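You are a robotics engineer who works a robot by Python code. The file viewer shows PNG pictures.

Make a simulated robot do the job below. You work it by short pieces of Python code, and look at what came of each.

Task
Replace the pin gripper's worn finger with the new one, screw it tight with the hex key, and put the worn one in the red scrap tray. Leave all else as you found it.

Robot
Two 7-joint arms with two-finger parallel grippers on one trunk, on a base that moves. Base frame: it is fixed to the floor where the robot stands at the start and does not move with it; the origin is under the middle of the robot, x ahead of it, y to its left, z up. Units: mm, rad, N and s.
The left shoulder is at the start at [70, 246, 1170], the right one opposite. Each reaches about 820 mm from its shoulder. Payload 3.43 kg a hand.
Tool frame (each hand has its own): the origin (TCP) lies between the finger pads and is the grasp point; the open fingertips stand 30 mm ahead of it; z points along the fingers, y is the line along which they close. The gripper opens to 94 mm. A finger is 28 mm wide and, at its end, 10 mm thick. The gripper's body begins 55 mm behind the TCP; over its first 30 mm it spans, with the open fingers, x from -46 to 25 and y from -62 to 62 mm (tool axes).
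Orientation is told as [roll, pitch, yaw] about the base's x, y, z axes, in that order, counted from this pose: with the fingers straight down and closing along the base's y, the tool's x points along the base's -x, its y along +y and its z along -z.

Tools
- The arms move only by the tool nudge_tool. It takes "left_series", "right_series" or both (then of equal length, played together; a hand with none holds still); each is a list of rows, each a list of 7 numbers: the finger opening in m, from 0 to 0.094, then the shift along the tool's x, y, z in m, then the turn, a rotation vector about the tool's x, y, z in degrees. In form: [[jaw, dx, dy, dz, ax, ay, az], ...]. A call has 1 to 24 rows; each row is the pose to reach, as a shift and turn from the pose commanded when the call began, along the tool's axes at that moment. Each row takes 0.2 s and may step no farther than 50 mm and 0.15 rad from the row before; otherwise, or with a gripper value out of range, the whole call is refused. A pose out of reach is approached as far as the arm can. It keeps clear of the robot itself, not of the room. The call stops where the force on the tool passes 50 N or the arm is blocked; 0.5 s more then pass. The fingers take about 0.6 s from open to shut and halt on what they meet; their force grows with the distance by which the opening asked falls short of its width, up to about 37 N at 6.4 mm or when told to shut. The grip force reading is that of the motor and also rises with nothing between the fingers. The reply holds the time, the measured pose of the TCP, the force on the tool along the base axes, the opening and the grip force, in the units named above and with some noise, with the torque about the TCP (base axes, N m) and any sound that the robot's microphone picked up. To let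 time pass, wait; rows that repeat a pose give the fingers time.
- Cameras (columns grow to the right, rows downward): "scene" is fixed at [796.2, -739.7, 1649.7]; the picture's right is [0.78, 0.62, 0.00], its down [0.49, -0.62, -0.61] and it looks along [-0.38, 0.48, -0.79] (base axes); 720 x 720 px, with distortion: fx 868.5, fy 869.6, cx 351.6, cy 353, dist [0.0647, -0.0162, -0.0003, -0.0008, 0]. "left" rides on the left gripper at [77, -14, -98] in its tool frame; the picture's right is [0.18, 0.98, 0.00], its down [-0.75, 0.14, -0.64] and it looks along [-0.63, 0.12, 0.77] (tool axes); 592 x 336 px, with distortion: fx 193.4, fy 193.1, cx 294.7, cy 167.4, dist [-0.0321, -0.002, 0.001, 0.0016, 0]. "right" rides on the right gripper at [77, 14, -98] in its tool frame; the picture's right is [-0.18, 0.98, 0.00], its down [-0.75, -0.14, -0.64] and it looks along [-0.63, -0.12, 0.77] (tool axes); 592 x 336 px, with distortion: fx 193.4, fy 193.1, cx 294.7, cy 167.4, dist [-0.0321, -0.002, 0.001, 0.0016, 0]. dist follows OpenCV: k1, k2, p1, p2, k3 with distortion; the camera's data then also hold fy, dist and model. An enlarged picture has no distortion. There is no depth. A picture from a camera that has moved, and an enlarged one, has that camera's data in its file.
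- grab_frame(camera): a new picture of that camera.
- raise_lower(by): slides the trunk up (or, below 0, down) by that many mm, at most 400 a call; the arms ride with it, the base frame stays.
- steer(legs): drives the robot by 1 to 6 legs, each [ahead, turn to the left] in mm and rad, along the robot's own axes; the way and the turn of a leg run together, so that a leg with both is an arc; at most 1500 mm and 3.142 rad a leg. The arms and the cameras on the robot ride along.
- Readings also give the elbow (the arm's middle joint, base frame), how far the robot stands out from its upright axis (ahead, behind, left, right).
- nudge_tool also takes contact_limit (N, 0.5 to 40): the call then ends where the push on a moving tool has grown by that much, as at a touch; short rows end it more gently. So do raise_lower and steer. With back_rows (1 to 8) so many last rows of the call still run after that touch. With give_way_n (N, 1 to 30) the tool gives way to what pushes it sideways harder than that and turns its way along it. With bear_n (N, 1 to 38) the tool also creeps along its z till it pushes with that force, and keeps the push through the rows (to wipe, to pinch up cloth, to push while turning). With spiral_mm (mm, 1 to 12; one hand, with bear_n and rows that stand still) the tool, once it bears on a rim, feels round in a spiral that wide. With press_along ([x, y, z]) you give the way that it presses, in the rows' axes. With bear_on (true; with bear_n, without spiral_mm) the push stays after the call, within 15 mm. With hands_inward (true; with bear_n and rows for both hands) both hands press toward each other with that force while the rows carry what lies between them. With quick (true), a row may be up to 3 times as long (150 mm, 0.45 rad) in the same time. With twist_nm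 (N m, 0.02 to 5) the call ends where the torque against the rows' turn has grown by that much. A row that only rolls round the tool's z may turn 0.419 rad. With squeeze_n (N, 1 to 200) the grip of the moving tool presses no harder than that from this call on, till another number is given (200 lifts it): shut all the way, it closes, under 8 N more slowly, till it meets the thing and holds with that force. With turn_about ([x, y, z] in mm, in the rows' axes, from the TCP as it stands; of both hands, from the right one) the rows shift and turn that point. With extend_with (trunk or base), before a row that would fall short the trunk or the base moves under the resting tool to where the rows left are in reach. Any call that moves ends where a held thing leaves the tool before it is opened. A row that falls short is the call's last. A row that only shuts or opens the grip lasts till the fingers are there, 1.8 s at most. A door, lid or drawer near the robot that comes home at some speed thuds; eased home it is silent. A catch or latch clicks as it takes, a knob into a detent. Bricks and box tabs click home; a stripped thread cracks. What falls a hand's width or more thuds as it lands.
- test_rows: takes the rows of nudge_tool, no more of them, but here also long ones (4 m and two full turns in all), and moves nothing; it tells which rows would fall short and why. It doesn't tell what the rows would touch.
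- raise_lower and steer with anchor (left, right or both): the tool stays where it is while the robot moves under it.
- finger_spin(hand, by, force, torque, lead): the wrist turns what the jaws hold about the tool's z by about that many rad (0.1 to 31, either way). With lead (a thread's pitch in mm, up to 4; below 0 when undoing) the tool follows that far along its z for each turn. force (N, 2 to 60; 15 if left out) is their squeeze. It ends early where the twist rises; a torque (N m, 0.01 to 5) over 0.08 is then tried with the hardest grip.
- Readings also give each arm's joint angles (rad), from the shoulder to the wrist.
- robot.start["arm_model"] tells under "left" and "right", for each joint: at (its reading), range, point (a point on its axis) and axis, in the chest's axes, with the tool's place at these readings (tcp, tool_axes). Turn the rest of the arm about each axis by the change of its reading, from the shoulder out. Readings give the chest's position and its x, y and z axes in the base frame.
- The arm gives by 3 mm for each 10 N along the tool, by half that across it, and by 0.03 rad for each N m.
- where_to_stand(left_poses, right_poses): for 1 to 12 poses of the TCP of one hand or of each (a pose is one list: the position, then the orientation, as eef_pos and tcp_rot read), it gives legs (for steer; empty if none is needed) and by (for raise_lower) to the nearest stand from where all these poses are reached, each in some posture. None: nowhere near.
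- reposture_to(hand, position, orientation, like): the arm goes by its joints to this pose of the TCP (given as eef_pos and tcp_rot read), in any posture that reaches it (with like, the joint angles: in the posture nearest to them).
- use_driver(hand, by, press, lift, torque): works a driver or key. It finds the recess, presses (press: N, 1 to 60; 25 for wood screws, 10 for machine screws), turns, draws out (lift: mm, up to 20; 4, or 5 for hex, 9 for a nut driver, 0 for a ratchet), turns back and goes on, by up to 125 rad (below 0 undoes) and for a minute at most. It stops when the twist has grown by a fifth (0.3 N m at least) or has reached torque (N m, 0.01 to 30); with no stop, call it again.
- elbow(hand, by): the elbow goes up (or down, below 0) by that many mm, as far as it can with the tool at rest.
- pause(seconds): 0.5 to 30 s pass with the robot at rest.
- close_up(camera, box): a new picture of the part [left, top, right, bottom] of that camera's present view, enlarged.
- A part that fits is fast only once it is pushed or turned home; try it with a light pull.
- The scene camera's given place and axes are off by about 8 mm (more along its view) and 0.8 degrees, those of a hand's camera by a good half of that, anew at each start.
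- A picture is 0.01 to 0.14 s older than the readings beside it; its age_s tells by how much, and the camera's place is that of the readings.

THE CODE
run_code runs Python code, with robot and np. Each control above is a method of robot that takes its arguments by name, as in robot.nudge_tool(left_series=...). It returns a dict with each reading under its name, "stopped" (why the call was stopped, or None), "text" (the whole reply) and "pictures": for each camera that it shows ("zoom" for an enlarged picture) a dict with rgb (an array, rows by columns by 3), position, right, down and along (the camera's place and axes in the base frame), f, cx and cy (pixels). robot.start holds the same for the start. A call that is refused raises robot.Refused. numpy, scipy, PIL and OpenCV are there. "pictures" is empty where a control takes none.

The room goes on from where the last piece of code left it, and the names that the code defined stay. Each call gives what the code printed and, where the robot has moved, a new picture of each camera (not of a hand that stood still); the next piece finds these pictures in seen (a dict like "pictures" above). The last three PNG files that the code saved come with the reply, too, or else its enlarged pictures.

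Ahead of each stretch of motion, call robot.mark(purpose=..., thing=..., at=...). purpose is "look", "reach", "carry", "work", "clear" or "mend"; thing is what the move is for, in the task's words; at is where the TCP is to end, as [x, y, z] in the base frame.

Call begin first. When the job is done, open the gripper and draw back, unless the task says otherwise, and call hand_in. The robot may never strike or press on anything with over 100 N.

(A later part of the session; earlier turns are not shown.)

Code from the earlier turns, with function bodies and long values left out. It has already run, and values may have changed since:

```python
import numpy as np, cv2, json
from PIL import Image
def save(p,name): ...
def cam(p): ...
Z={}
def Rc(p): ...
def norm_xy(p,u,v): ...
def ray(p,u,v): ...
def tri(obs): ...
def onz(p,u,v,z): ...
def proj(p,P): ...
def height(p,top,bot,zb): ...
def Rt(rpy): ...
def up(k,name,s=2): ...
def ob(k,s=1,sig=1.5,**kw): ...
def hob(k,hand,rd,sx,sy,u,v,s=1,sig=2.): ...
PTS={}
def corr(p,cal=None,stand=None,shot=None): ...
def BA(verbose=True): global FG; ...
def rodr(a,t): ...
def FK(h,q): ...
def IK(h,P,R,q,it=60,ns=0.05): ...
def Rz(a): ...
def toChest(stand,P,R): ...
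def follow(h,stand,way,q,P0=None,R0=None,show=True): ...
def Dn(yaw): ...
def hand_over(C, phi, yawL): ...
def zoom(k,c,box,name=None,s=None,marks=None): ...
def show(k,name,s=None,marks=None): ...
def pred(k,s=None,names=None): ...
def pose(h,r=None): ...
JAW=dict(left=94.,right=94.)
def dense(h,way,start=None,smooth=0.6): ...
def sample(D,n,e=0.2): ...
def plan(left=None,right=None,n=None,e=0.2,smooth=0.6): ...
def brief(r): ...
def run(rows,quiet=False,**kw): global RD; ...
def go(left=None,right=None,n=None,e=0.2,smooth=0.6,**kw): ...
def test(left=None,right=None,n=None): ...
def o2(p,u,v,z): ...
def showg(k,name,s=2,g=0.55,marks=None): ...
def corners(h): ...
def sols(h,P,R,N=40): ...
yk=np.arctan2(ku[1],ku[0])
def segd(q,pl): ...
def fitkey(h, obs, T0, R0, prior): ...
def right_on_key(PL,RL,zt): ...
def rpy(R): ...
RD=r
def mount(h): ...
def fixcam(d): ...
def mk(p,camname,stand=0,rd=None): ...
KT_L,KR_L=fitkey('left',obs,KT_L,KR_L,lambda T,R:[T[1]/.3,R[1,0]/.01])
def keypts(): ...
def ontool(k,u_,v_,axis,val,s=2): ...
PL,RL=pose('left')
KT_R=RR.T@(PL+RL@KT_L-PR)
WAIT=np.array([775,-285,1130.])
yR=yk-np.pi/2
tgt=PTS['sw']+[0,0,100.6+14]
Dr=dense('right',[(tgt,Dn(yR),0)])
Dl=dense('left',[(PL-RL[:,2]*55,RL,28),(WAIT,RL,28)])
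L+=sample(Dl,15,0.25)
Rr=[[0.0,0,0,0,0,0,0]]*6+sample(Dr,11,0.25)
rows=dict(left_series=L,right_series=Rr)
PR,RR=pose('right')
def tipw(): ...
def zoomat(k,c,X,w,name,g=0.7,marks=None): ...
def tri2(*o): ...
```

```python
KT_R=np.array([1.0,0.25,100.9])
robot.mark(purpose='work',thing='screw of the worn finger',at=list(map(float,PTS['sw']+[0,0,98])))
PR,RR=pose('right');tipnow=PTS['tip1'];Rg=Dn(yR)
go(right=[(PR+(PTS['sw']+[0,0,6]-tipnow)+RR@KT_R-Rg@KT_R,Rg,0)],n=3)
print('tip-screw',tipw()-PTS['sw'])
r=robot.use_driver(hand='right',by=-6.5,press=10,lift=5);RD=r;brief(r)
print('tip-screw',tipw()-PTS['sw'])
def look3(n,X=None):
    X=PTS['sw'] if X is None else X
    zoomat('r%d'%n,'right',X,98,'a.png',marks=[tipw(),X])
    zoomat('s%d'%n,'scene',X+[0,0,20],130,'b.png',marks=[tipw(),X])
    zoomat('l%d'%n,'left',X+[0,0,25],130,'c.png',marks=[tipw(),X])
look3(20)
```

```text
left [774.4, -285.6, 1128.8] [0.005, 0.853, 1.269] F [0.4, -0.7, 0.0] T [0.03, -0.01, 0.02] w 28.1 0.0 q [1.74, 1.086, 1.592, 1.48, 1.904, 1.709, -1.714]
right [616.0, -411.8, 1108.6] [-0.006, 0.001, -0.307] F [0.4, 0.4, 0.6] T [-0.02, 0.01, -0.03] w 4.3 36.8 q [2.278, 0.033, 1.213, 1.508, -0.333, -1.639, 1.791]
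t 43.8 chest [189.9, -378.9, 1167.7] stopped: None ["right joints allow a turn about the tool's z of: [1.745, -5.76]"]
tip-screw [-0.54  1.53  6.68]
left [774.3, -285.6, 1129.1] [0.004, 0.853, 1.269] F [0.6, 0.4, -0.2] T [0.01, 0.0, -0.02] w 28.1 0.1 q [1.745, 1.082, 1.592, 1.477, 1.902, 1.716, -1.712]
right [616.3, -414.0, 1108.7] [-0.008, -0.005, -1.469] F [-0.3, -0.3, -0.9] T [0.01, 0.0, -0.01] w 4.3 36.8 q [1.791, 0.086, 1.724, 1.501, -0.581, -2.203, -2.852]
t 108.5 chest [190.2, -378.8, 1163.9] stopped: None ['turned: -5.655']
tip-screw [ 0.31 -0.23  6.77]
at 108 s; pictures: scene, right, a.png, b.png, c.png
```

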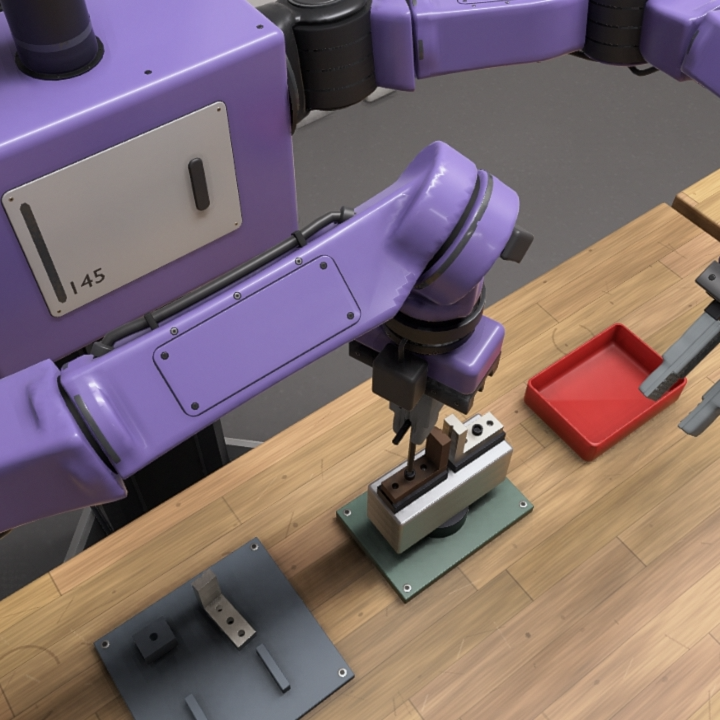

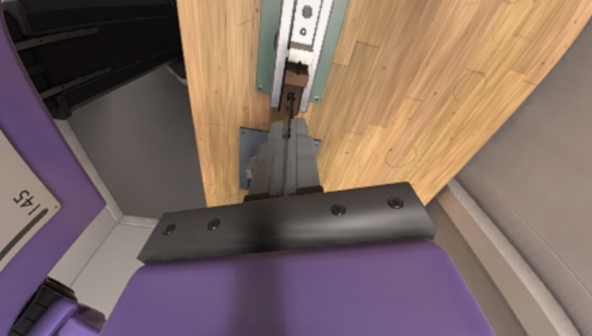

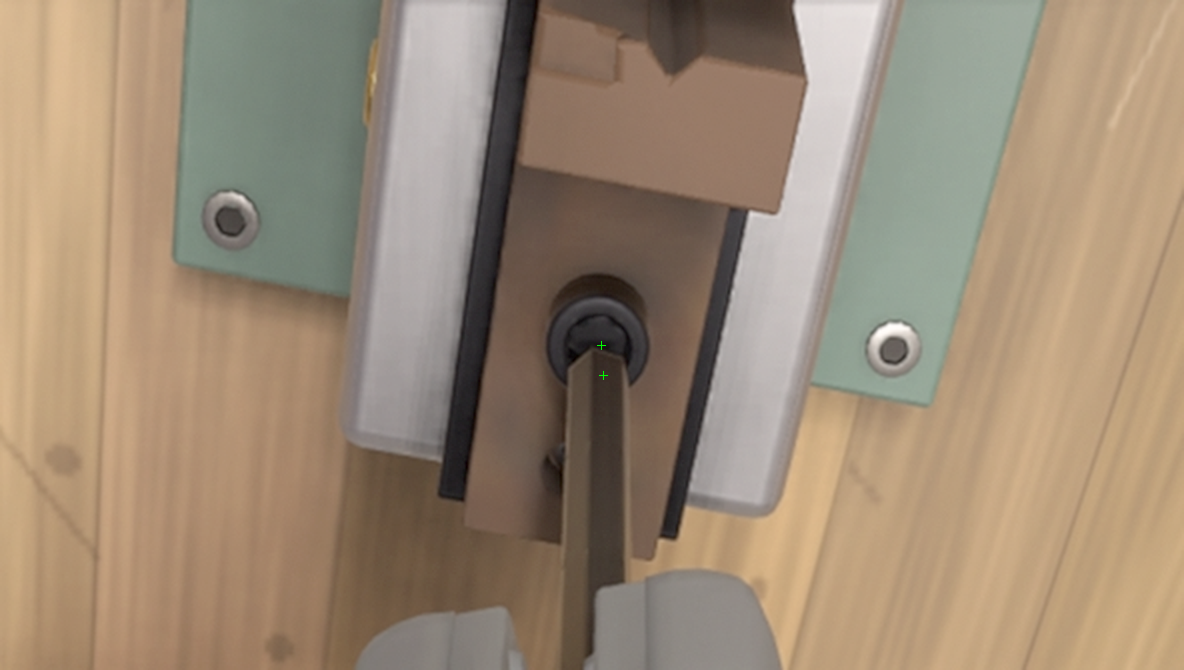

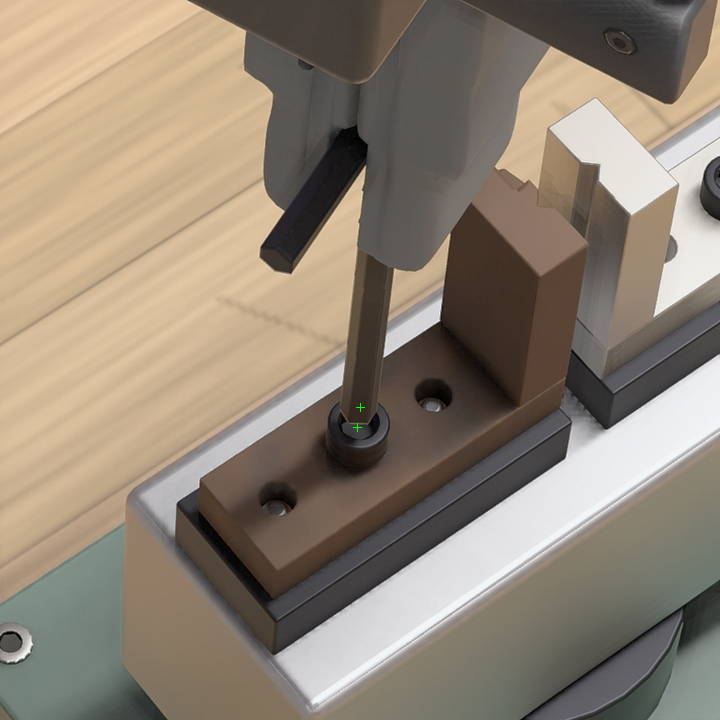

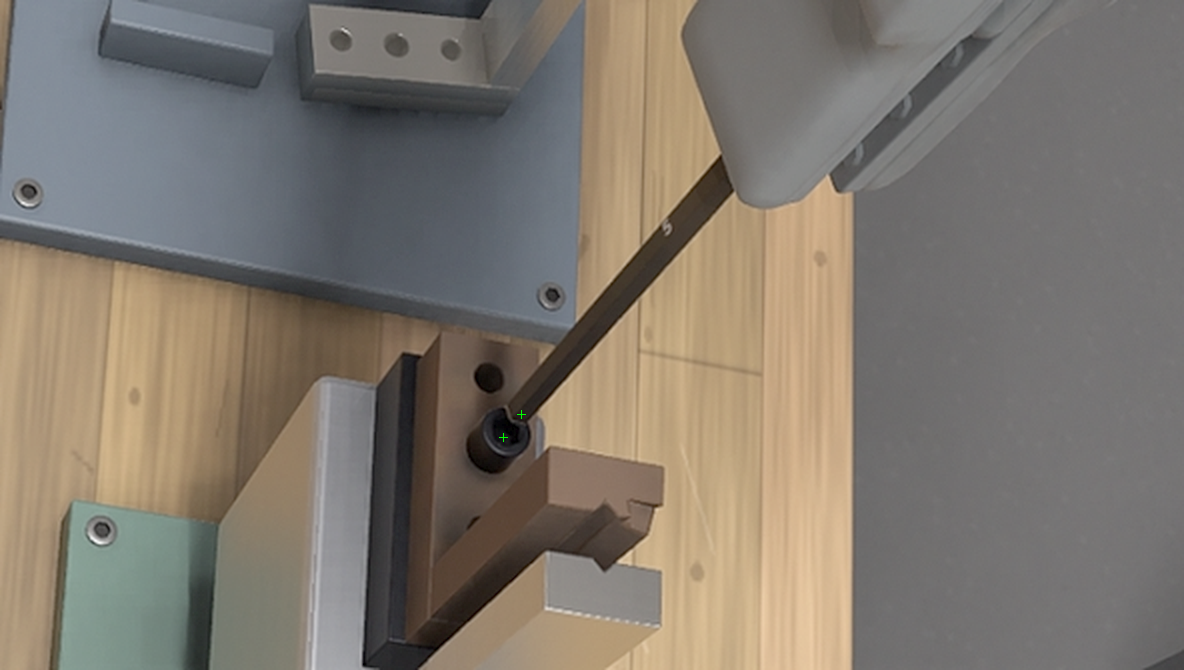

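```python
print(RD['text'])
zoom('s21','scene',[370,400,490,520])
def crop(k,box,s,g=0.5):
    im=Image.fromarray(Z[k]['rgb']).crop(box);im=im.resize((im.width*s,im.height*s),Image.BICUBIC)
    return (255*(np.array(im)/255.)**g).astype(np.uint8)
Image.fromarray(np.hstack([crop('s3',(180,390,300,510),5),crop('s21',(180,390,300,510),5)])).save('a.png')
zoomat('l21','left',PTS['sw']+[0,0,15],98,'x.png')
Image.fromarray(np.hstack([crop('l18',(215,160,315,250),6),crop('l21',(215,160,315,250),6)])).save('b.png')
```

```text
time_s: 108.5
left_eef_pos: [774.3, -285.6, 1129.1]
left_tcp_rot: [0.004, 0.853, 1.269]
left_force: [0.6, 0.4, -0.2]
left_torque: [0.01, 0.0, -0.02]
left_grip_width: 28.1
left_grip_force: 0.1
left_joint angles: [1.745, 1.082, 1.592, 1.477, 1.902, 1.716, -1.712]
left_elbow: [540.8, 30.4, 1191.7]
right_eef_pos: [616.3, -414.0, 1108.7]
right_tcp_rot: [-0.008, -0.005, -1.469]
right_force: [-0.3, -0.3, -0.9]
right_torque: [0.01, 0.0, -0.01]
right_grip_width: 4.3
right_grip_force: 36.8
right_joint angles: [1.791, 0.086, 1.724, 1.501, -0.581, -2.203, -2.852]
right_elbow: [463.9, -701.9, 1231.2]
trunk travel left (down, up): [-744.0, 96.0]
robot x, y, heading: [191.7, -380.8, -0.268]
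stands out: [590.0, 272.0, 551.0, 311.0]
chest position: [190.2, -378.8, 1163.9]
chest axes: [[0.9642, -0.2652, -0.0001], [0.2652, 0.9642, -0.0002], [0.0002, 0.0001, 1.0]]
turned: -5.655
at 108 s; pictures: a.png, x.png, b.png
```

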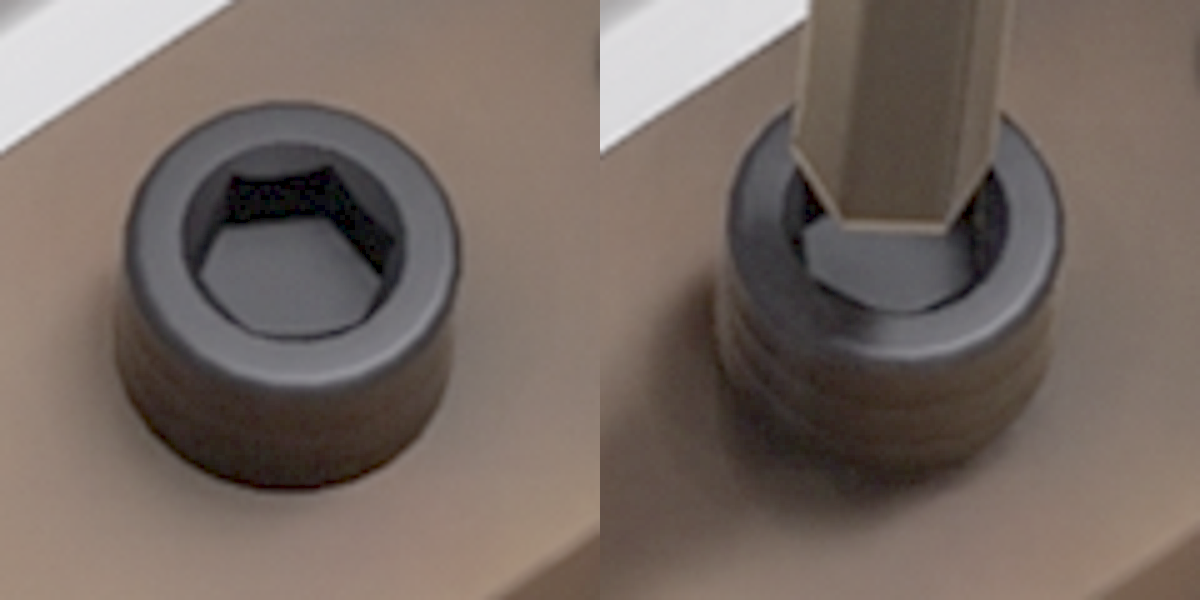

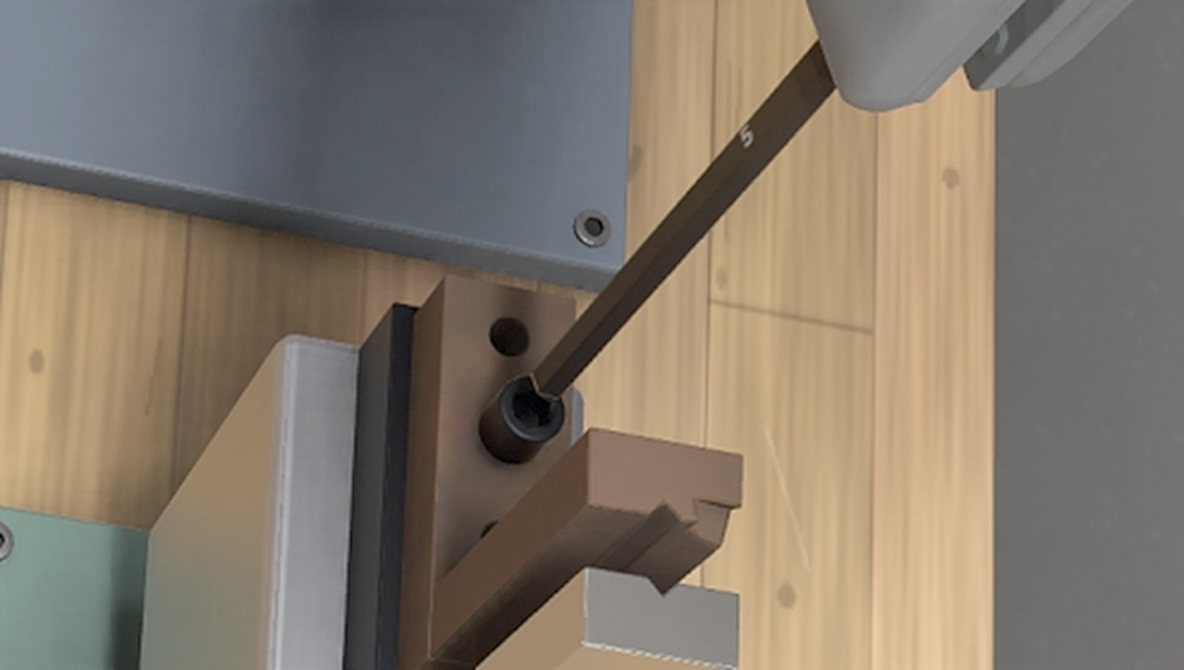

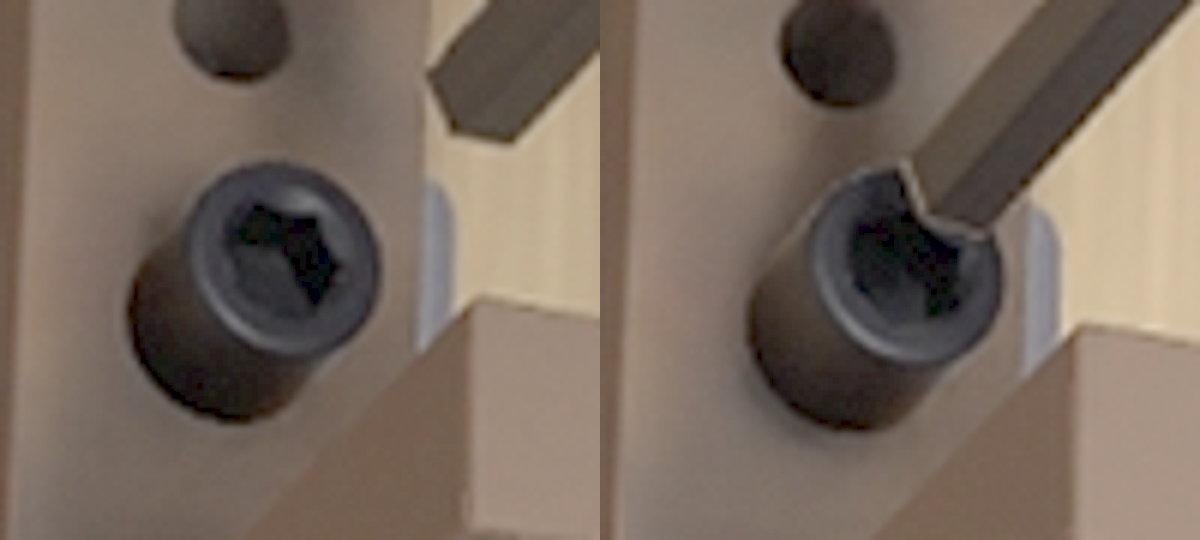

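```python
import time
def headz(k,v,s=1):
    # height of the head's top from the row of its middle in a scene picture
    p=corr(Z[k]);S=PTS['sw']
    f=lambda h:proj(p,S+[0,0,h])[0][1]
    return (v-f(0))/(f(10)-f(0))*10
print(headz('s3',390+244/5),headz('s21',390+217/5))
t0=time.time()
r=robot.use_driver(hand='right',by=-22,press=10,lift=5);RD=r;brief(r);print(time.time()-t0)
print('tip-screw',tipw()-PTS['sw'])
zoom('s22','scene',[370,400,490,520],'b.png');zoomat('r22','right',PTS['sw'],98,'a.png',marks=[tipw(),PTS['sw']]);zoomat('l22','left',PTS['sw']+[0,0,15],98,'c.png',marks=[tipw(),PTS['sw']])
```

```text
-0.025056065164618002 1.5268775231310008
left [774.4, -285.6, 1129.1] [0.004, 0.853, 1.269] F [0.2, 0.6, 0.5] T [0.01, 0.0, 0.0] w 28.1 0.0 q [1.747, 1.082, 1.593, 1.473, 1.902, 1.719, -1.712]
right [615.3, -413.5, 1109.0] [0.004, -0.014, -1.819] F [0.9, 0.5, -0.3] T [0.0, -0.04, 0.02] w 4.3 37.1 q [2.136, 0.075, 1.37, 1.503, -0.438, -1.801, -2.827]
t 154.3 chest [189.8, -378.4, 1162.5] stopped: None ['turned: -11.729']
74.51250100135803
tip-screw [ 0.45 -0.72  7.07]
at 154 s; pictures: scene, right, b.png, a.png, c.png
```

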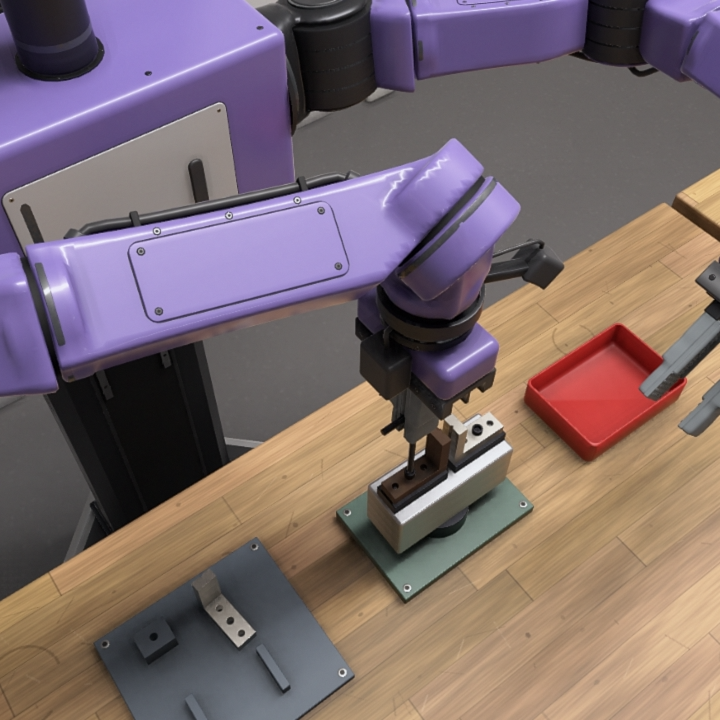

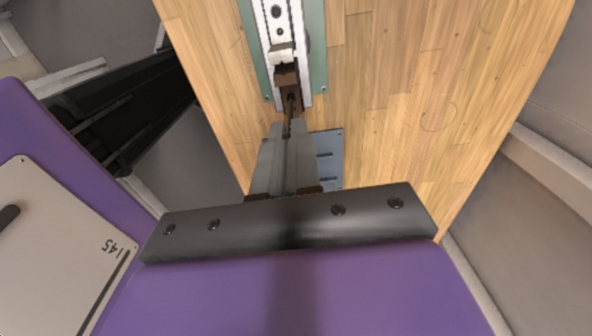

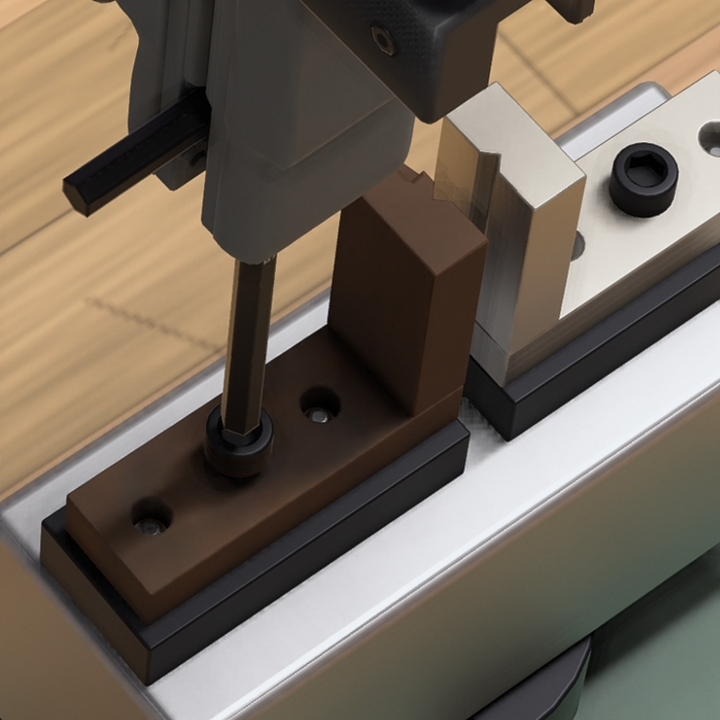

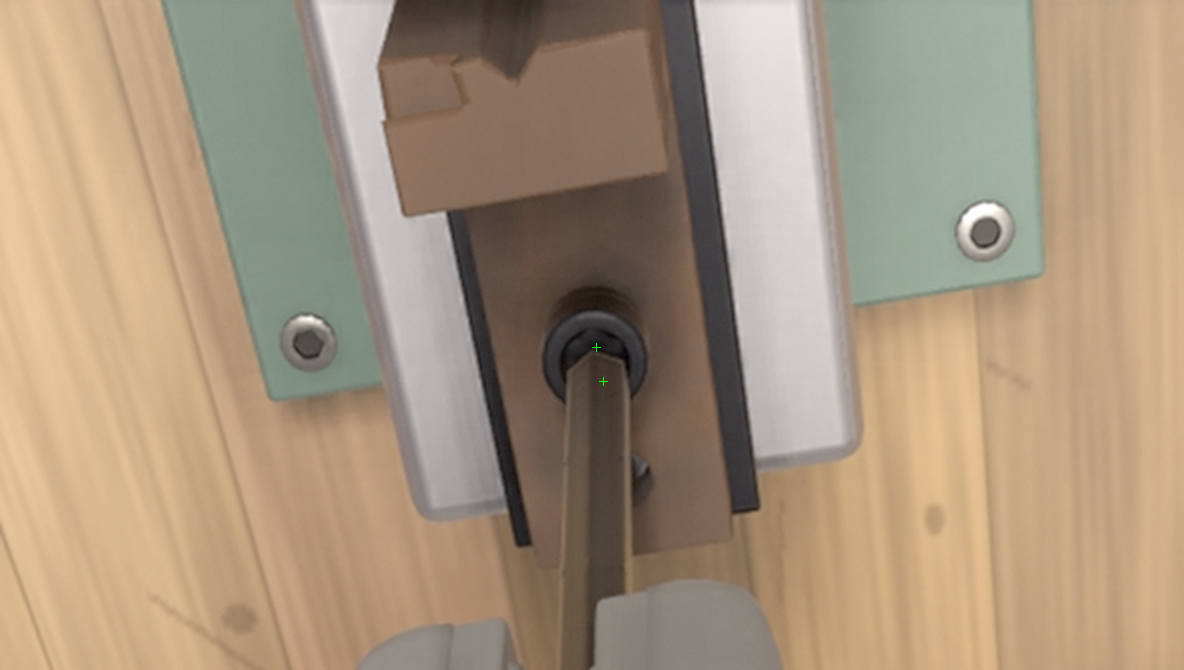

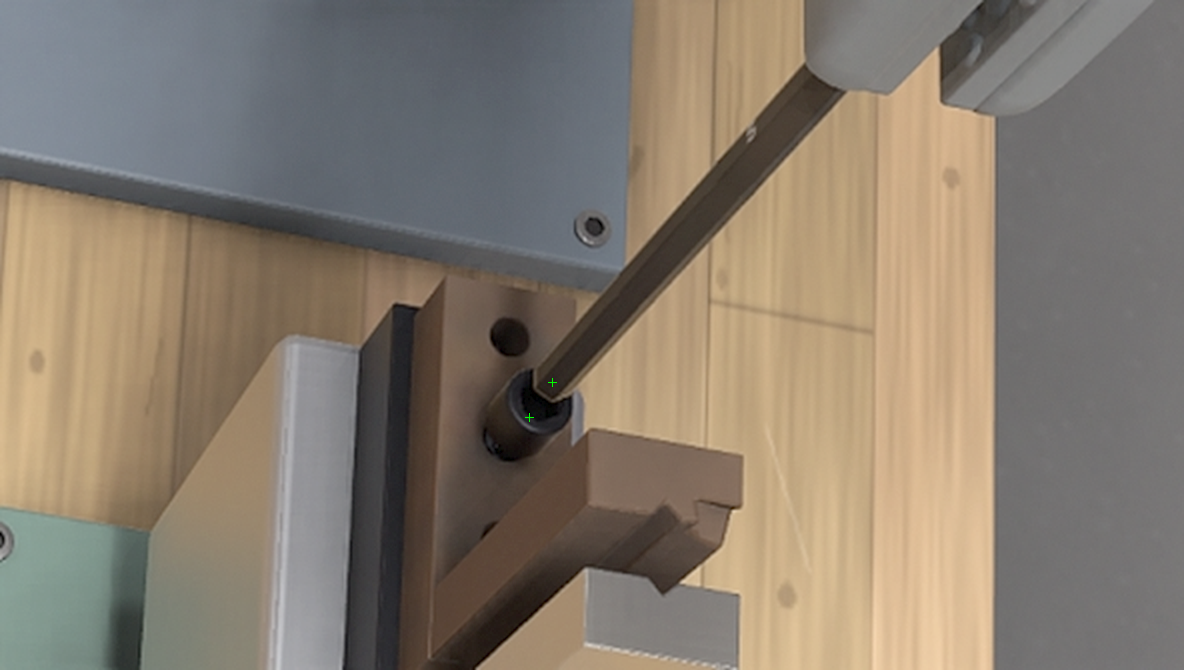

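```python
def headz2(k,v):
    # from the row of the near top edge of the head
    p=corr(Z[k]);S=PTS['sw'];n=p['position']-S;n[2]=0;n/=np.linalg.norm(n)
    f=lambda h:proj(p,S+n*4.9+[0,0,h])[0][1]
    return (v-f(0))/(f(10)-f(0))*10
Image.fromarray(np.hstack([crop('s3',(180,390,300,510),5),crop('s22',(180,390,300,510),5)])).save('a.png')
T=tri2(('s22',1,242,427),('l22',2,549,385),('r22',2,598,375));PR,RR=pose('right');print(T,RR.T@(T[0]-PR),T[0]-PTS['sw'])
def upright(R):
    x=R[:,0].copy();x[2]=0;x/=np.linalg.norm(x);z=np.array([0,0,-1.]);return np.c_[x,np.cross(z,x),z]
KT_R=np.array([1.0,0.0,102.0])
def over(h,n=2):
    PR,RR=pose('right');Rg=upright(RR)
    go(right=[(PTS['sw']+[0,0,h]-Rg@KT_R,Rg,0)],n=n,quiet=True);print('tip-screw',tipw()-PTS['sw'])
over(3.4+4.5)
r=robot.use_driver(hand='right',by=-18,press=10,lift=5);RD=r;brief(r)
print('tip-screw',tipw()-PTS['sw'])
zoom('s23','scene',[370,400,490,520]);zoomat('l23','left',PTS['sw']+[0,0,15],98,'c.png',marks=[tipw(),PTS['sw']])
Image.fromarray(np.hstack([crop('s22',(180,370,300,510),5),crop('s23',(180,370,300,510),5)])).save('b.png')
```

```text
(array([ 615.83, -414.03, 1006.86]), array([0.63, 0.36, 0.48])) [  1.04   0.23 102.14] [ 0.44 -0.7   5.84]
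tip-screw [-0.61 -1.21  5.67]
left [773.8, -285.8, 1130.0] [0.004, 0.853, 1.269] F [-0.3, -0.2, 0.6] T [0.01, -0.01, -0.03] w 28.1 0.0 q [1.744, 1.082, 1.592, 1.475, 1.902, 1.714, -1.714]
right [612.9, -414.4, 1102.0] [0.013, -0.018, -0.772] F [1.8, 0.9, 4.8] T [0.07, -0.23, -0.01] w 4.3 36.9 q [1.436, -0.014, 2.066, 1.548, -0.483, -2.841, -3.026]
t 187.8 chest [190.5, -378.2, 1165.2] stopped: the arm has no room here ['turned: 0.0', 'stopped: the arm has no room here']
tip-screw [-0.96 -0.69 -1.02]
at 188 s; pictures: scene, right, a.png, c.png, b.png
```

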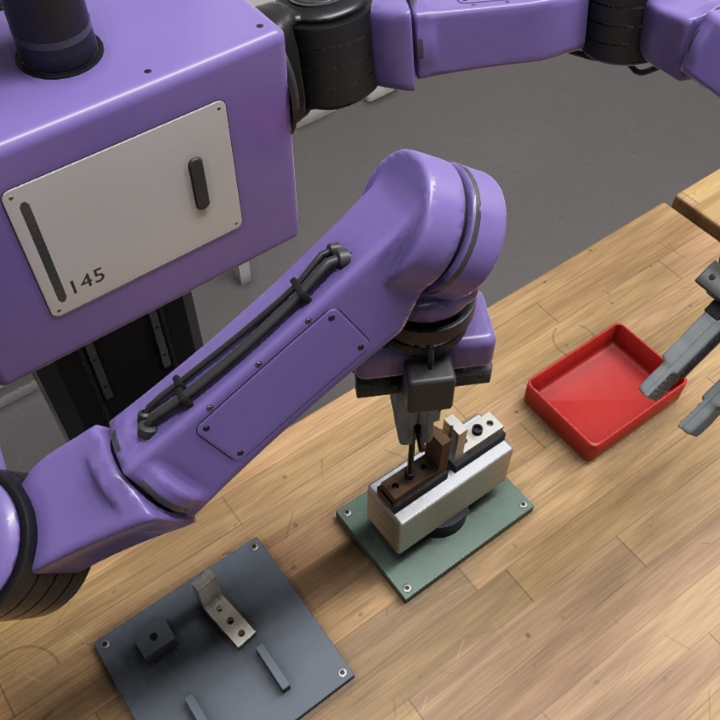

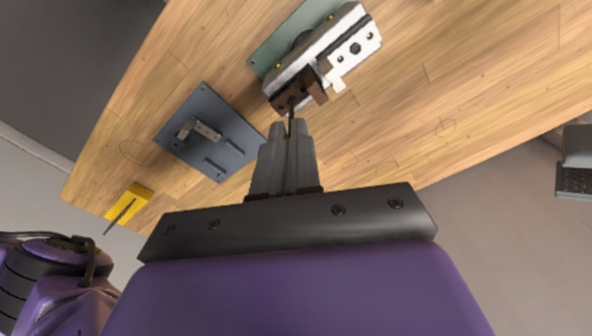

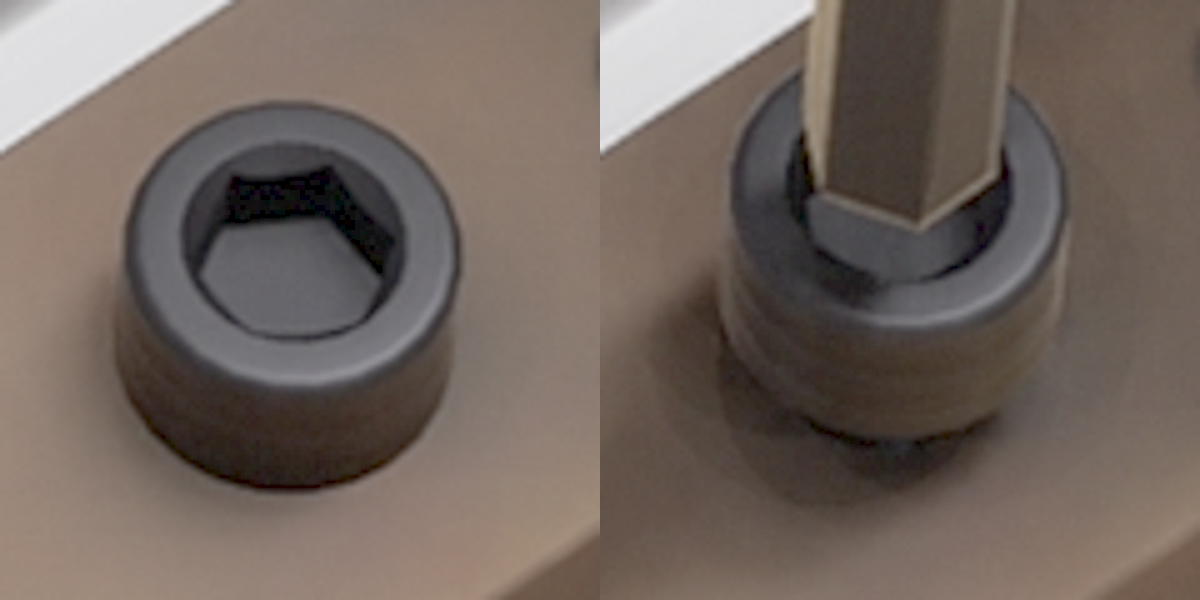

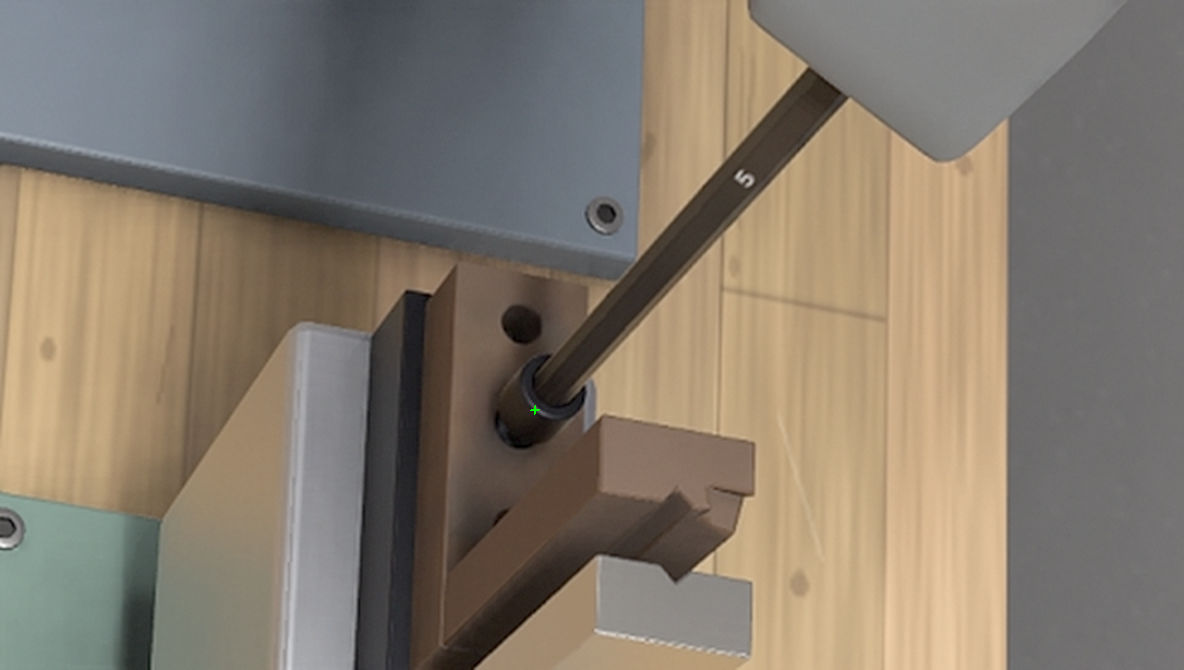

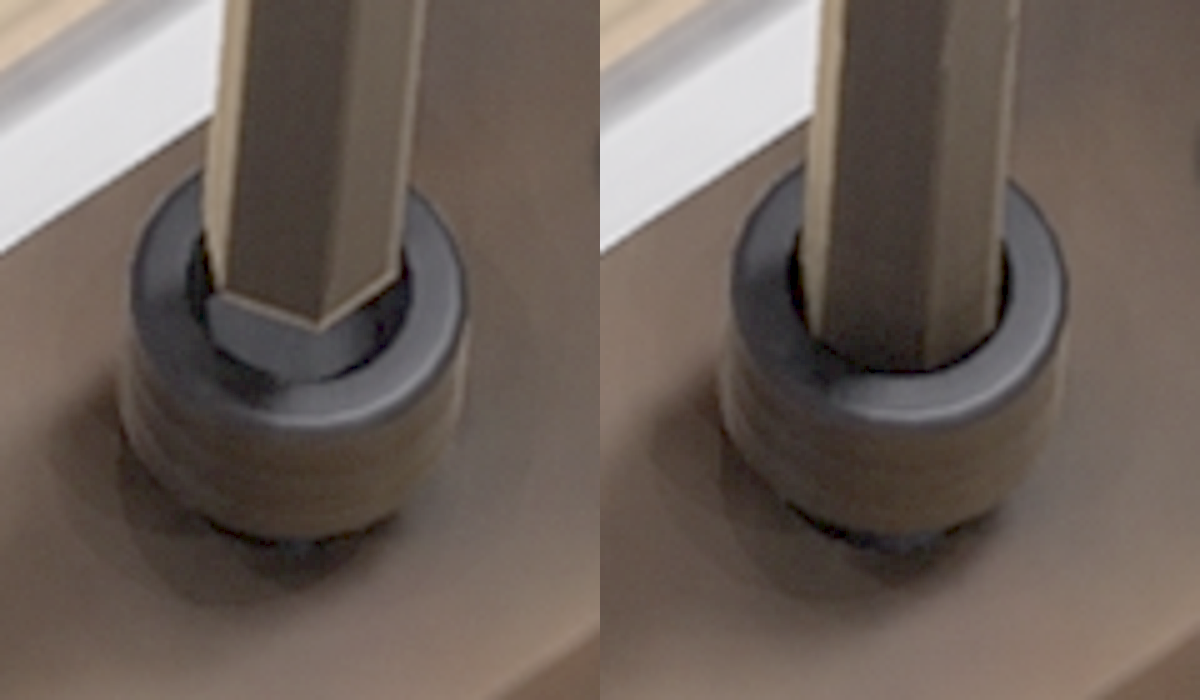

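```python
print(RD['text'])
robot.mark(purpose='work',thing='screw of the worn finger',at=list(map(float,PTS['sw']+[0,0,102])))
PR,RR=pose('right');Rg=upright(RR)
HEAD=3.6
go(right=[(PR+[0.5,0.3,5],RR,0),(PTS['sw']+[0,0,HEAD+3.5]-Rg@KT_R,Rg,0)],n=3)
def rollrows(a,n=None,e=0.12):
    n=n or int(np.ceil(abs(a)/0.41/(1-e)))
    t=np.arange(1,n+1)/n;v=1/(1-e);s=np.where(t<e,v*t*t/(2*e),np.where(t>1-e,1-v*(1-t)**2/(2*e),v*(t-e/2)))
    return dict(right_series=[[0.0,0,0,0,0,0,float(np.degrees(a*x))] for x in s])
print('tip-screw',tipw()-PTS['sw'])
if (tipw()-PTS['sw'])[2]>HEAD+2:
    try:
        run(rollrows(2*np.pi+0.03),turn_about=[float(KT_R[0]),float(KT_R[1]),0])
    except robot.Refused as ex:
        print('refused',ex);run(rollrows(2*np.pi+0.03))
    print('tip-screw',tipw()-PTS['sw'])
    zoom('s24','scene',[370,400,490,520],'b.png');zoomat('r24','right',PTS['sw'],98,'a.png',marks=[tipw(),PTS['sw']]);zoomat('l24','left',PTS['sw']+[0,0,15],98,'c.png',marks=[tipw(),PTS['sw']])
```

```text
time_s: 187.8
left_eef_pos: [773.8, -285.8, 1130.0]
left_tcp_rot: [0.004, 0.853, 1.269]
left_force: [-0.3, -0.2, 0.6]
left_torque: [0.01, -0.01, -0.03]
left_grip_width: 28.1
left_grip_force: 0.0
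left_joint angles: [1.744, 1.082, 1.592, 1.475, 1.902, 1.714, -1.714]
left_elbow: [541.5, 27.6, 1192.1]
right_eef_pos: [612.9, -414.4, 1102.0]
right_tcp_rot: [0.013, -0.018, -0.772]
right_force: [1.8, 0.9, 4.8]
right_torque: [0.07, -0.23, -0.01]
right_grip_width: 4.3
right_grip_force: 36.9
right_joint angles: [1.436, -0.014, 2.066, 1.548, -0.483, -2.841, -3.026]
right_elbow: [476.7, -680.7, 1142.3]
trunk travel left (down, up): [-744.0, 96.0]
robot x, y, heading: [191.7, -380.8, -0.268]
stands out: [590.0, 272.0, 551.0, 311.0]
chest position: [190.5, -378.2, 1165.2]
chest axes: [[0.9642, -0.2652, 0.0001], [0.2652, 0.9642, -0.0003], [0.0, 0.0003, 1.0]]
turned: 0.0
stopped: the arm has no room here
left [773.5, -285.9, 1130.3] [0.004, 0.853, 1.269] F [0.2, -0.3, -0.3] T [-0.01, -0.01, -0.03] w 28.1 0.1 q [1.745, 1.082, 1.592, 1.475, 1.902, 1.716, -1.714]
right [612.9, -412.1, 1106.2] [0.003, -0.009, -0.773] F [1.1, 0.2, 0.0] T [0.01, 0.0, 0.01] w 4.3 36.4 q [1.456, -0.016, 2.061, 1.531, -0.459, -2.838, -3.028]
t 188.7 chest [190.1, -378.3, 1165.1] stopped: None ['right hand out of reach, approached as far as the arm can: row 3 (row 3: joint 6, 7 at its end (1 is at the shoulder); short by 4.0 mm and 0.017 rad)', "right joints allow a turn about the tool's z of: [6.283, 0.0]"]
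tip-screw [-2.33  1.51  3.17]
at 189 s; pictures: scene, right
```

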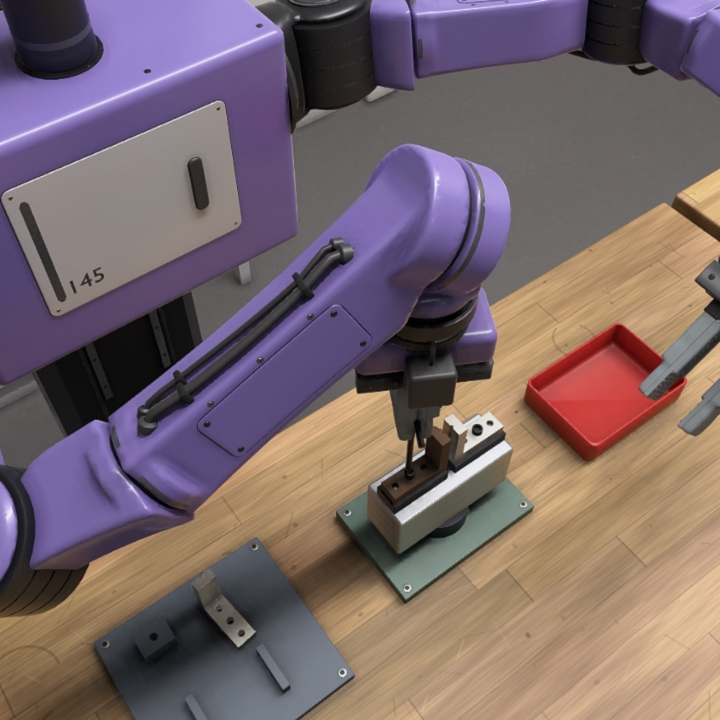

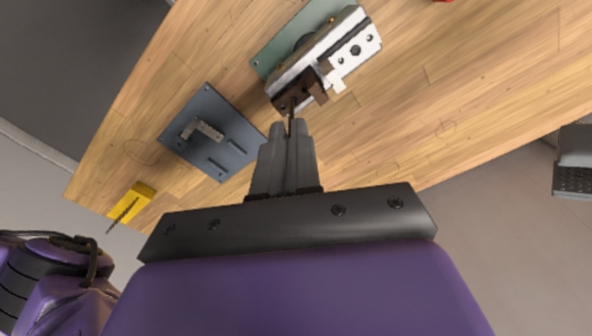

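```python
a=2*np.pi+0.03
ang=[0.05,0.18,0.32]+list(0.32+(a-0.32)*np.array([r_[6] for r_ in rollrows(1,n=17,e=0.1)['right_series']])/np.degrees(1))
dz=[-0.002,-0.0035]+[-0.004]*18
rows=dict(right_series=[[0.0,0,0,z_,0,0,float(np.degrees(x))] for x,z_ in zip(ang,dz)])
print(np.diff(ang).max());print(robot.test_rows(**rows)['text'])
run(rows)
print('tip-screw',tipw()-PTS['sw'])
zoom('s24','scene',[370,400,490,520],'b.png');zoomat('r24','right',PTS['sw'],98,'a.png',marks=[tipw(),PTS['sw']]);zoomat('l24','left',PTS['sw']+[0,0,15],98,'c.png',marks=[tipw(),PTS['sw']])
```

```text
0.39171145798559515
every row is in reach
left [774.0, -285.7, 1129.8] [0.004, 0.853, 1.269] F [0.2, 0.4, 0.5] T [-0.03, -0.03, 0.01] w 28.1 0.1 q [1.745, 1.082, 1.592, 1.475, 1.902, 1.716, -1.714]
right [614.2, -414.2, 1109.7] [0.0, -0.008, -0.805] F [0.1, -0.5, -0.6] T [0.01, -0.02, -0.01] w 4.3 37.1 q [2.649, -0.182, 0.84, 1.513, 0.119, -1.393, 1.868]
t 193.4 chest [189.9, -377.4, 1163.4] stopped: None ["right joints allow a turn about the tool's z of: [0.698, -6.283]"]
tip-screw [-1.31 -0.73  6.67]
at 193 s; pictures: scene, right, b.png, a.png, c.png
```

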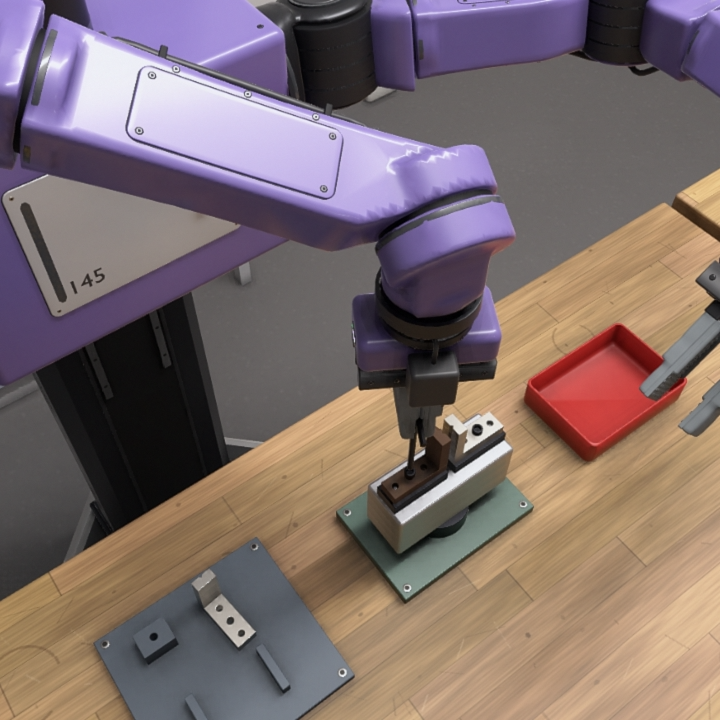

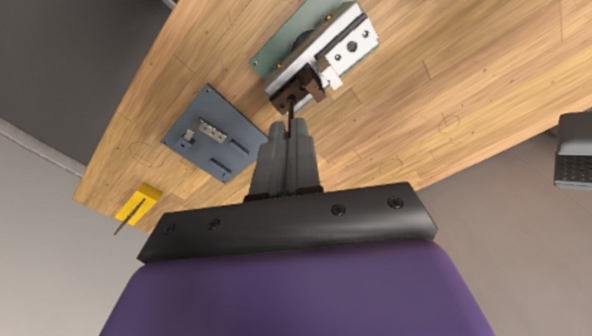

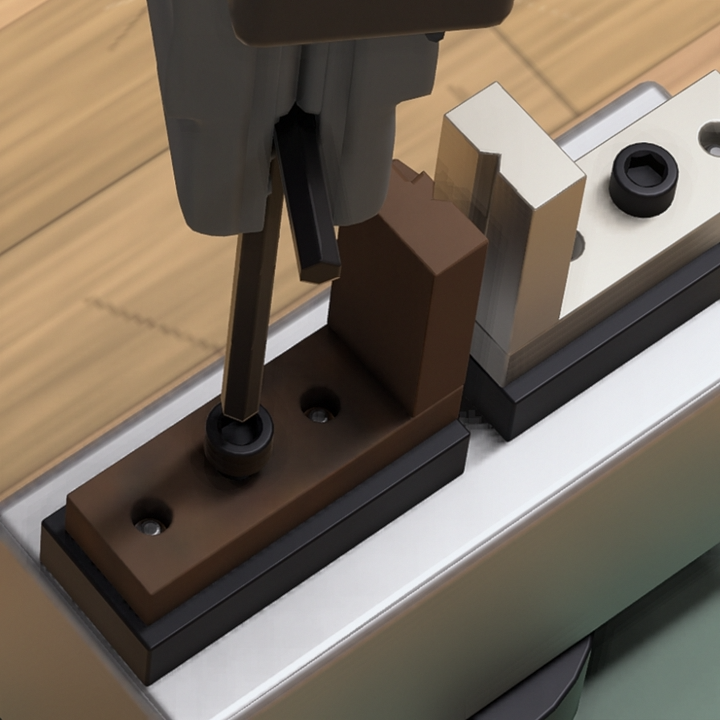

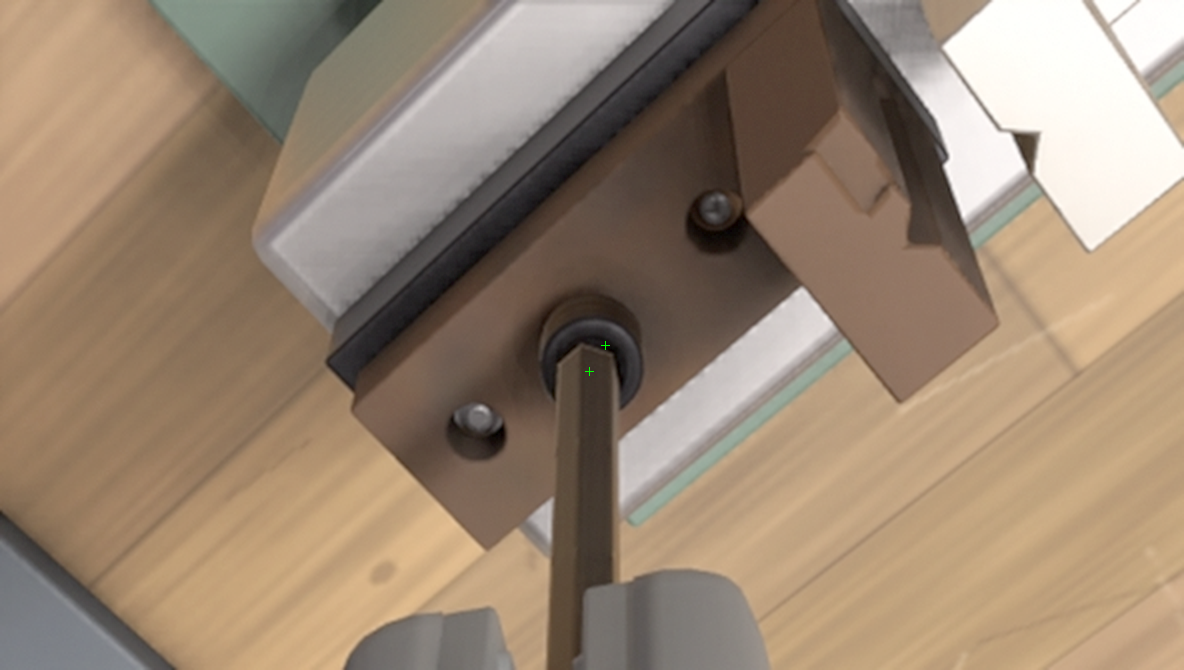

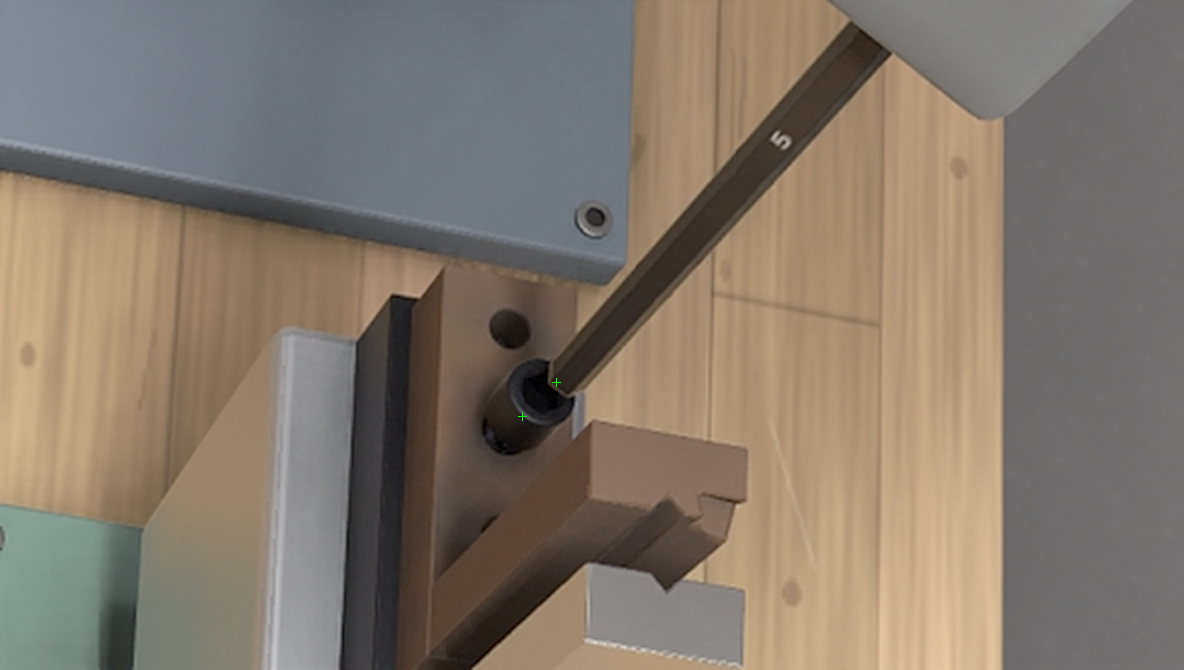

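```python
Hd=tri2(('r24',2,591,367),('s24',1,239,425),('l24',2,541,391));Tp=tri2(('r24',2,587,373),('s24',1,242,408),('l24',2,565,378))
print(Hd,Tp,Tp[0]-Hd[0])
PR,RR=pose('right');print('tip in tool',RR.T@(Tp[0]-PR))
off=Hd[0]-Tp[0]
d=RR.T@np.array([off[0],off[1],0]);dn=-off[2]+2.8
d/=1000
run(dict(right_series=[[0,d[0],d[1],0.001,0,0,0],[0,d[0],d[1],dn/1000*.5,0,0,0],[0,d[0],d[1],dn/1000*.8,0,0,0],[0,d[0],d[1],dn/1000,0,0,0],[0,d[0],d[1],dn/1000,0,0,0]]),contact_limit=5)
print('tip-screw',tipw()-PTS['sw'])
zoom('s25','scene',[370,400,490,520]);zoomat('l25','left',PTS['sw']+[0,0,15],98,'c.png',marks=[tipw(),PTS['sw']])
Image.fromarray(np.hstack([crop('s24',(180,370,300,510),5),crop('s25',(180,370,300,510),5)])).save('b.png')
```

```text
(array([ 615.06, -414.02, 1005.67]), array([0.68, 0.67, 0.07])) (array([ 614.42, -413.34, 1009.58]), array([0.85, 1.07, 0.29])) [-0.64  0.69  3.91]
tip in tool [  1.27   0.76 100.11]
left [774.3, -285.9, 1129.6] [0.005, 0.853, 1.271] F [0.0, 0.1, -0.2] T [0.0, -0.02, 0.0] w 28.1 0.0 q [1.745, 1.082, 1.592, 1.475, 1.902, 1.716, -1.714]
right [615.2, -413.8, 1103.5] [0.001, -0.011, -0.803] F [1.3, -0.5, 0.2] T [0.01, -0.12, 0.01] w 4.3 37.0 q [2.646, -0.185, 0.834, 1.527, 0.106, -1.365, 1.859]
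t 194.6 chest [190.2, -377.7, 1163.4] stopped: None ["right joints allow a turn about the tool's z of: [0.698, -6.283]"]
tip-screw [-0.02 -0.48  0.47]
at 195 s; pictures: scene, right, c.png, b.png
```

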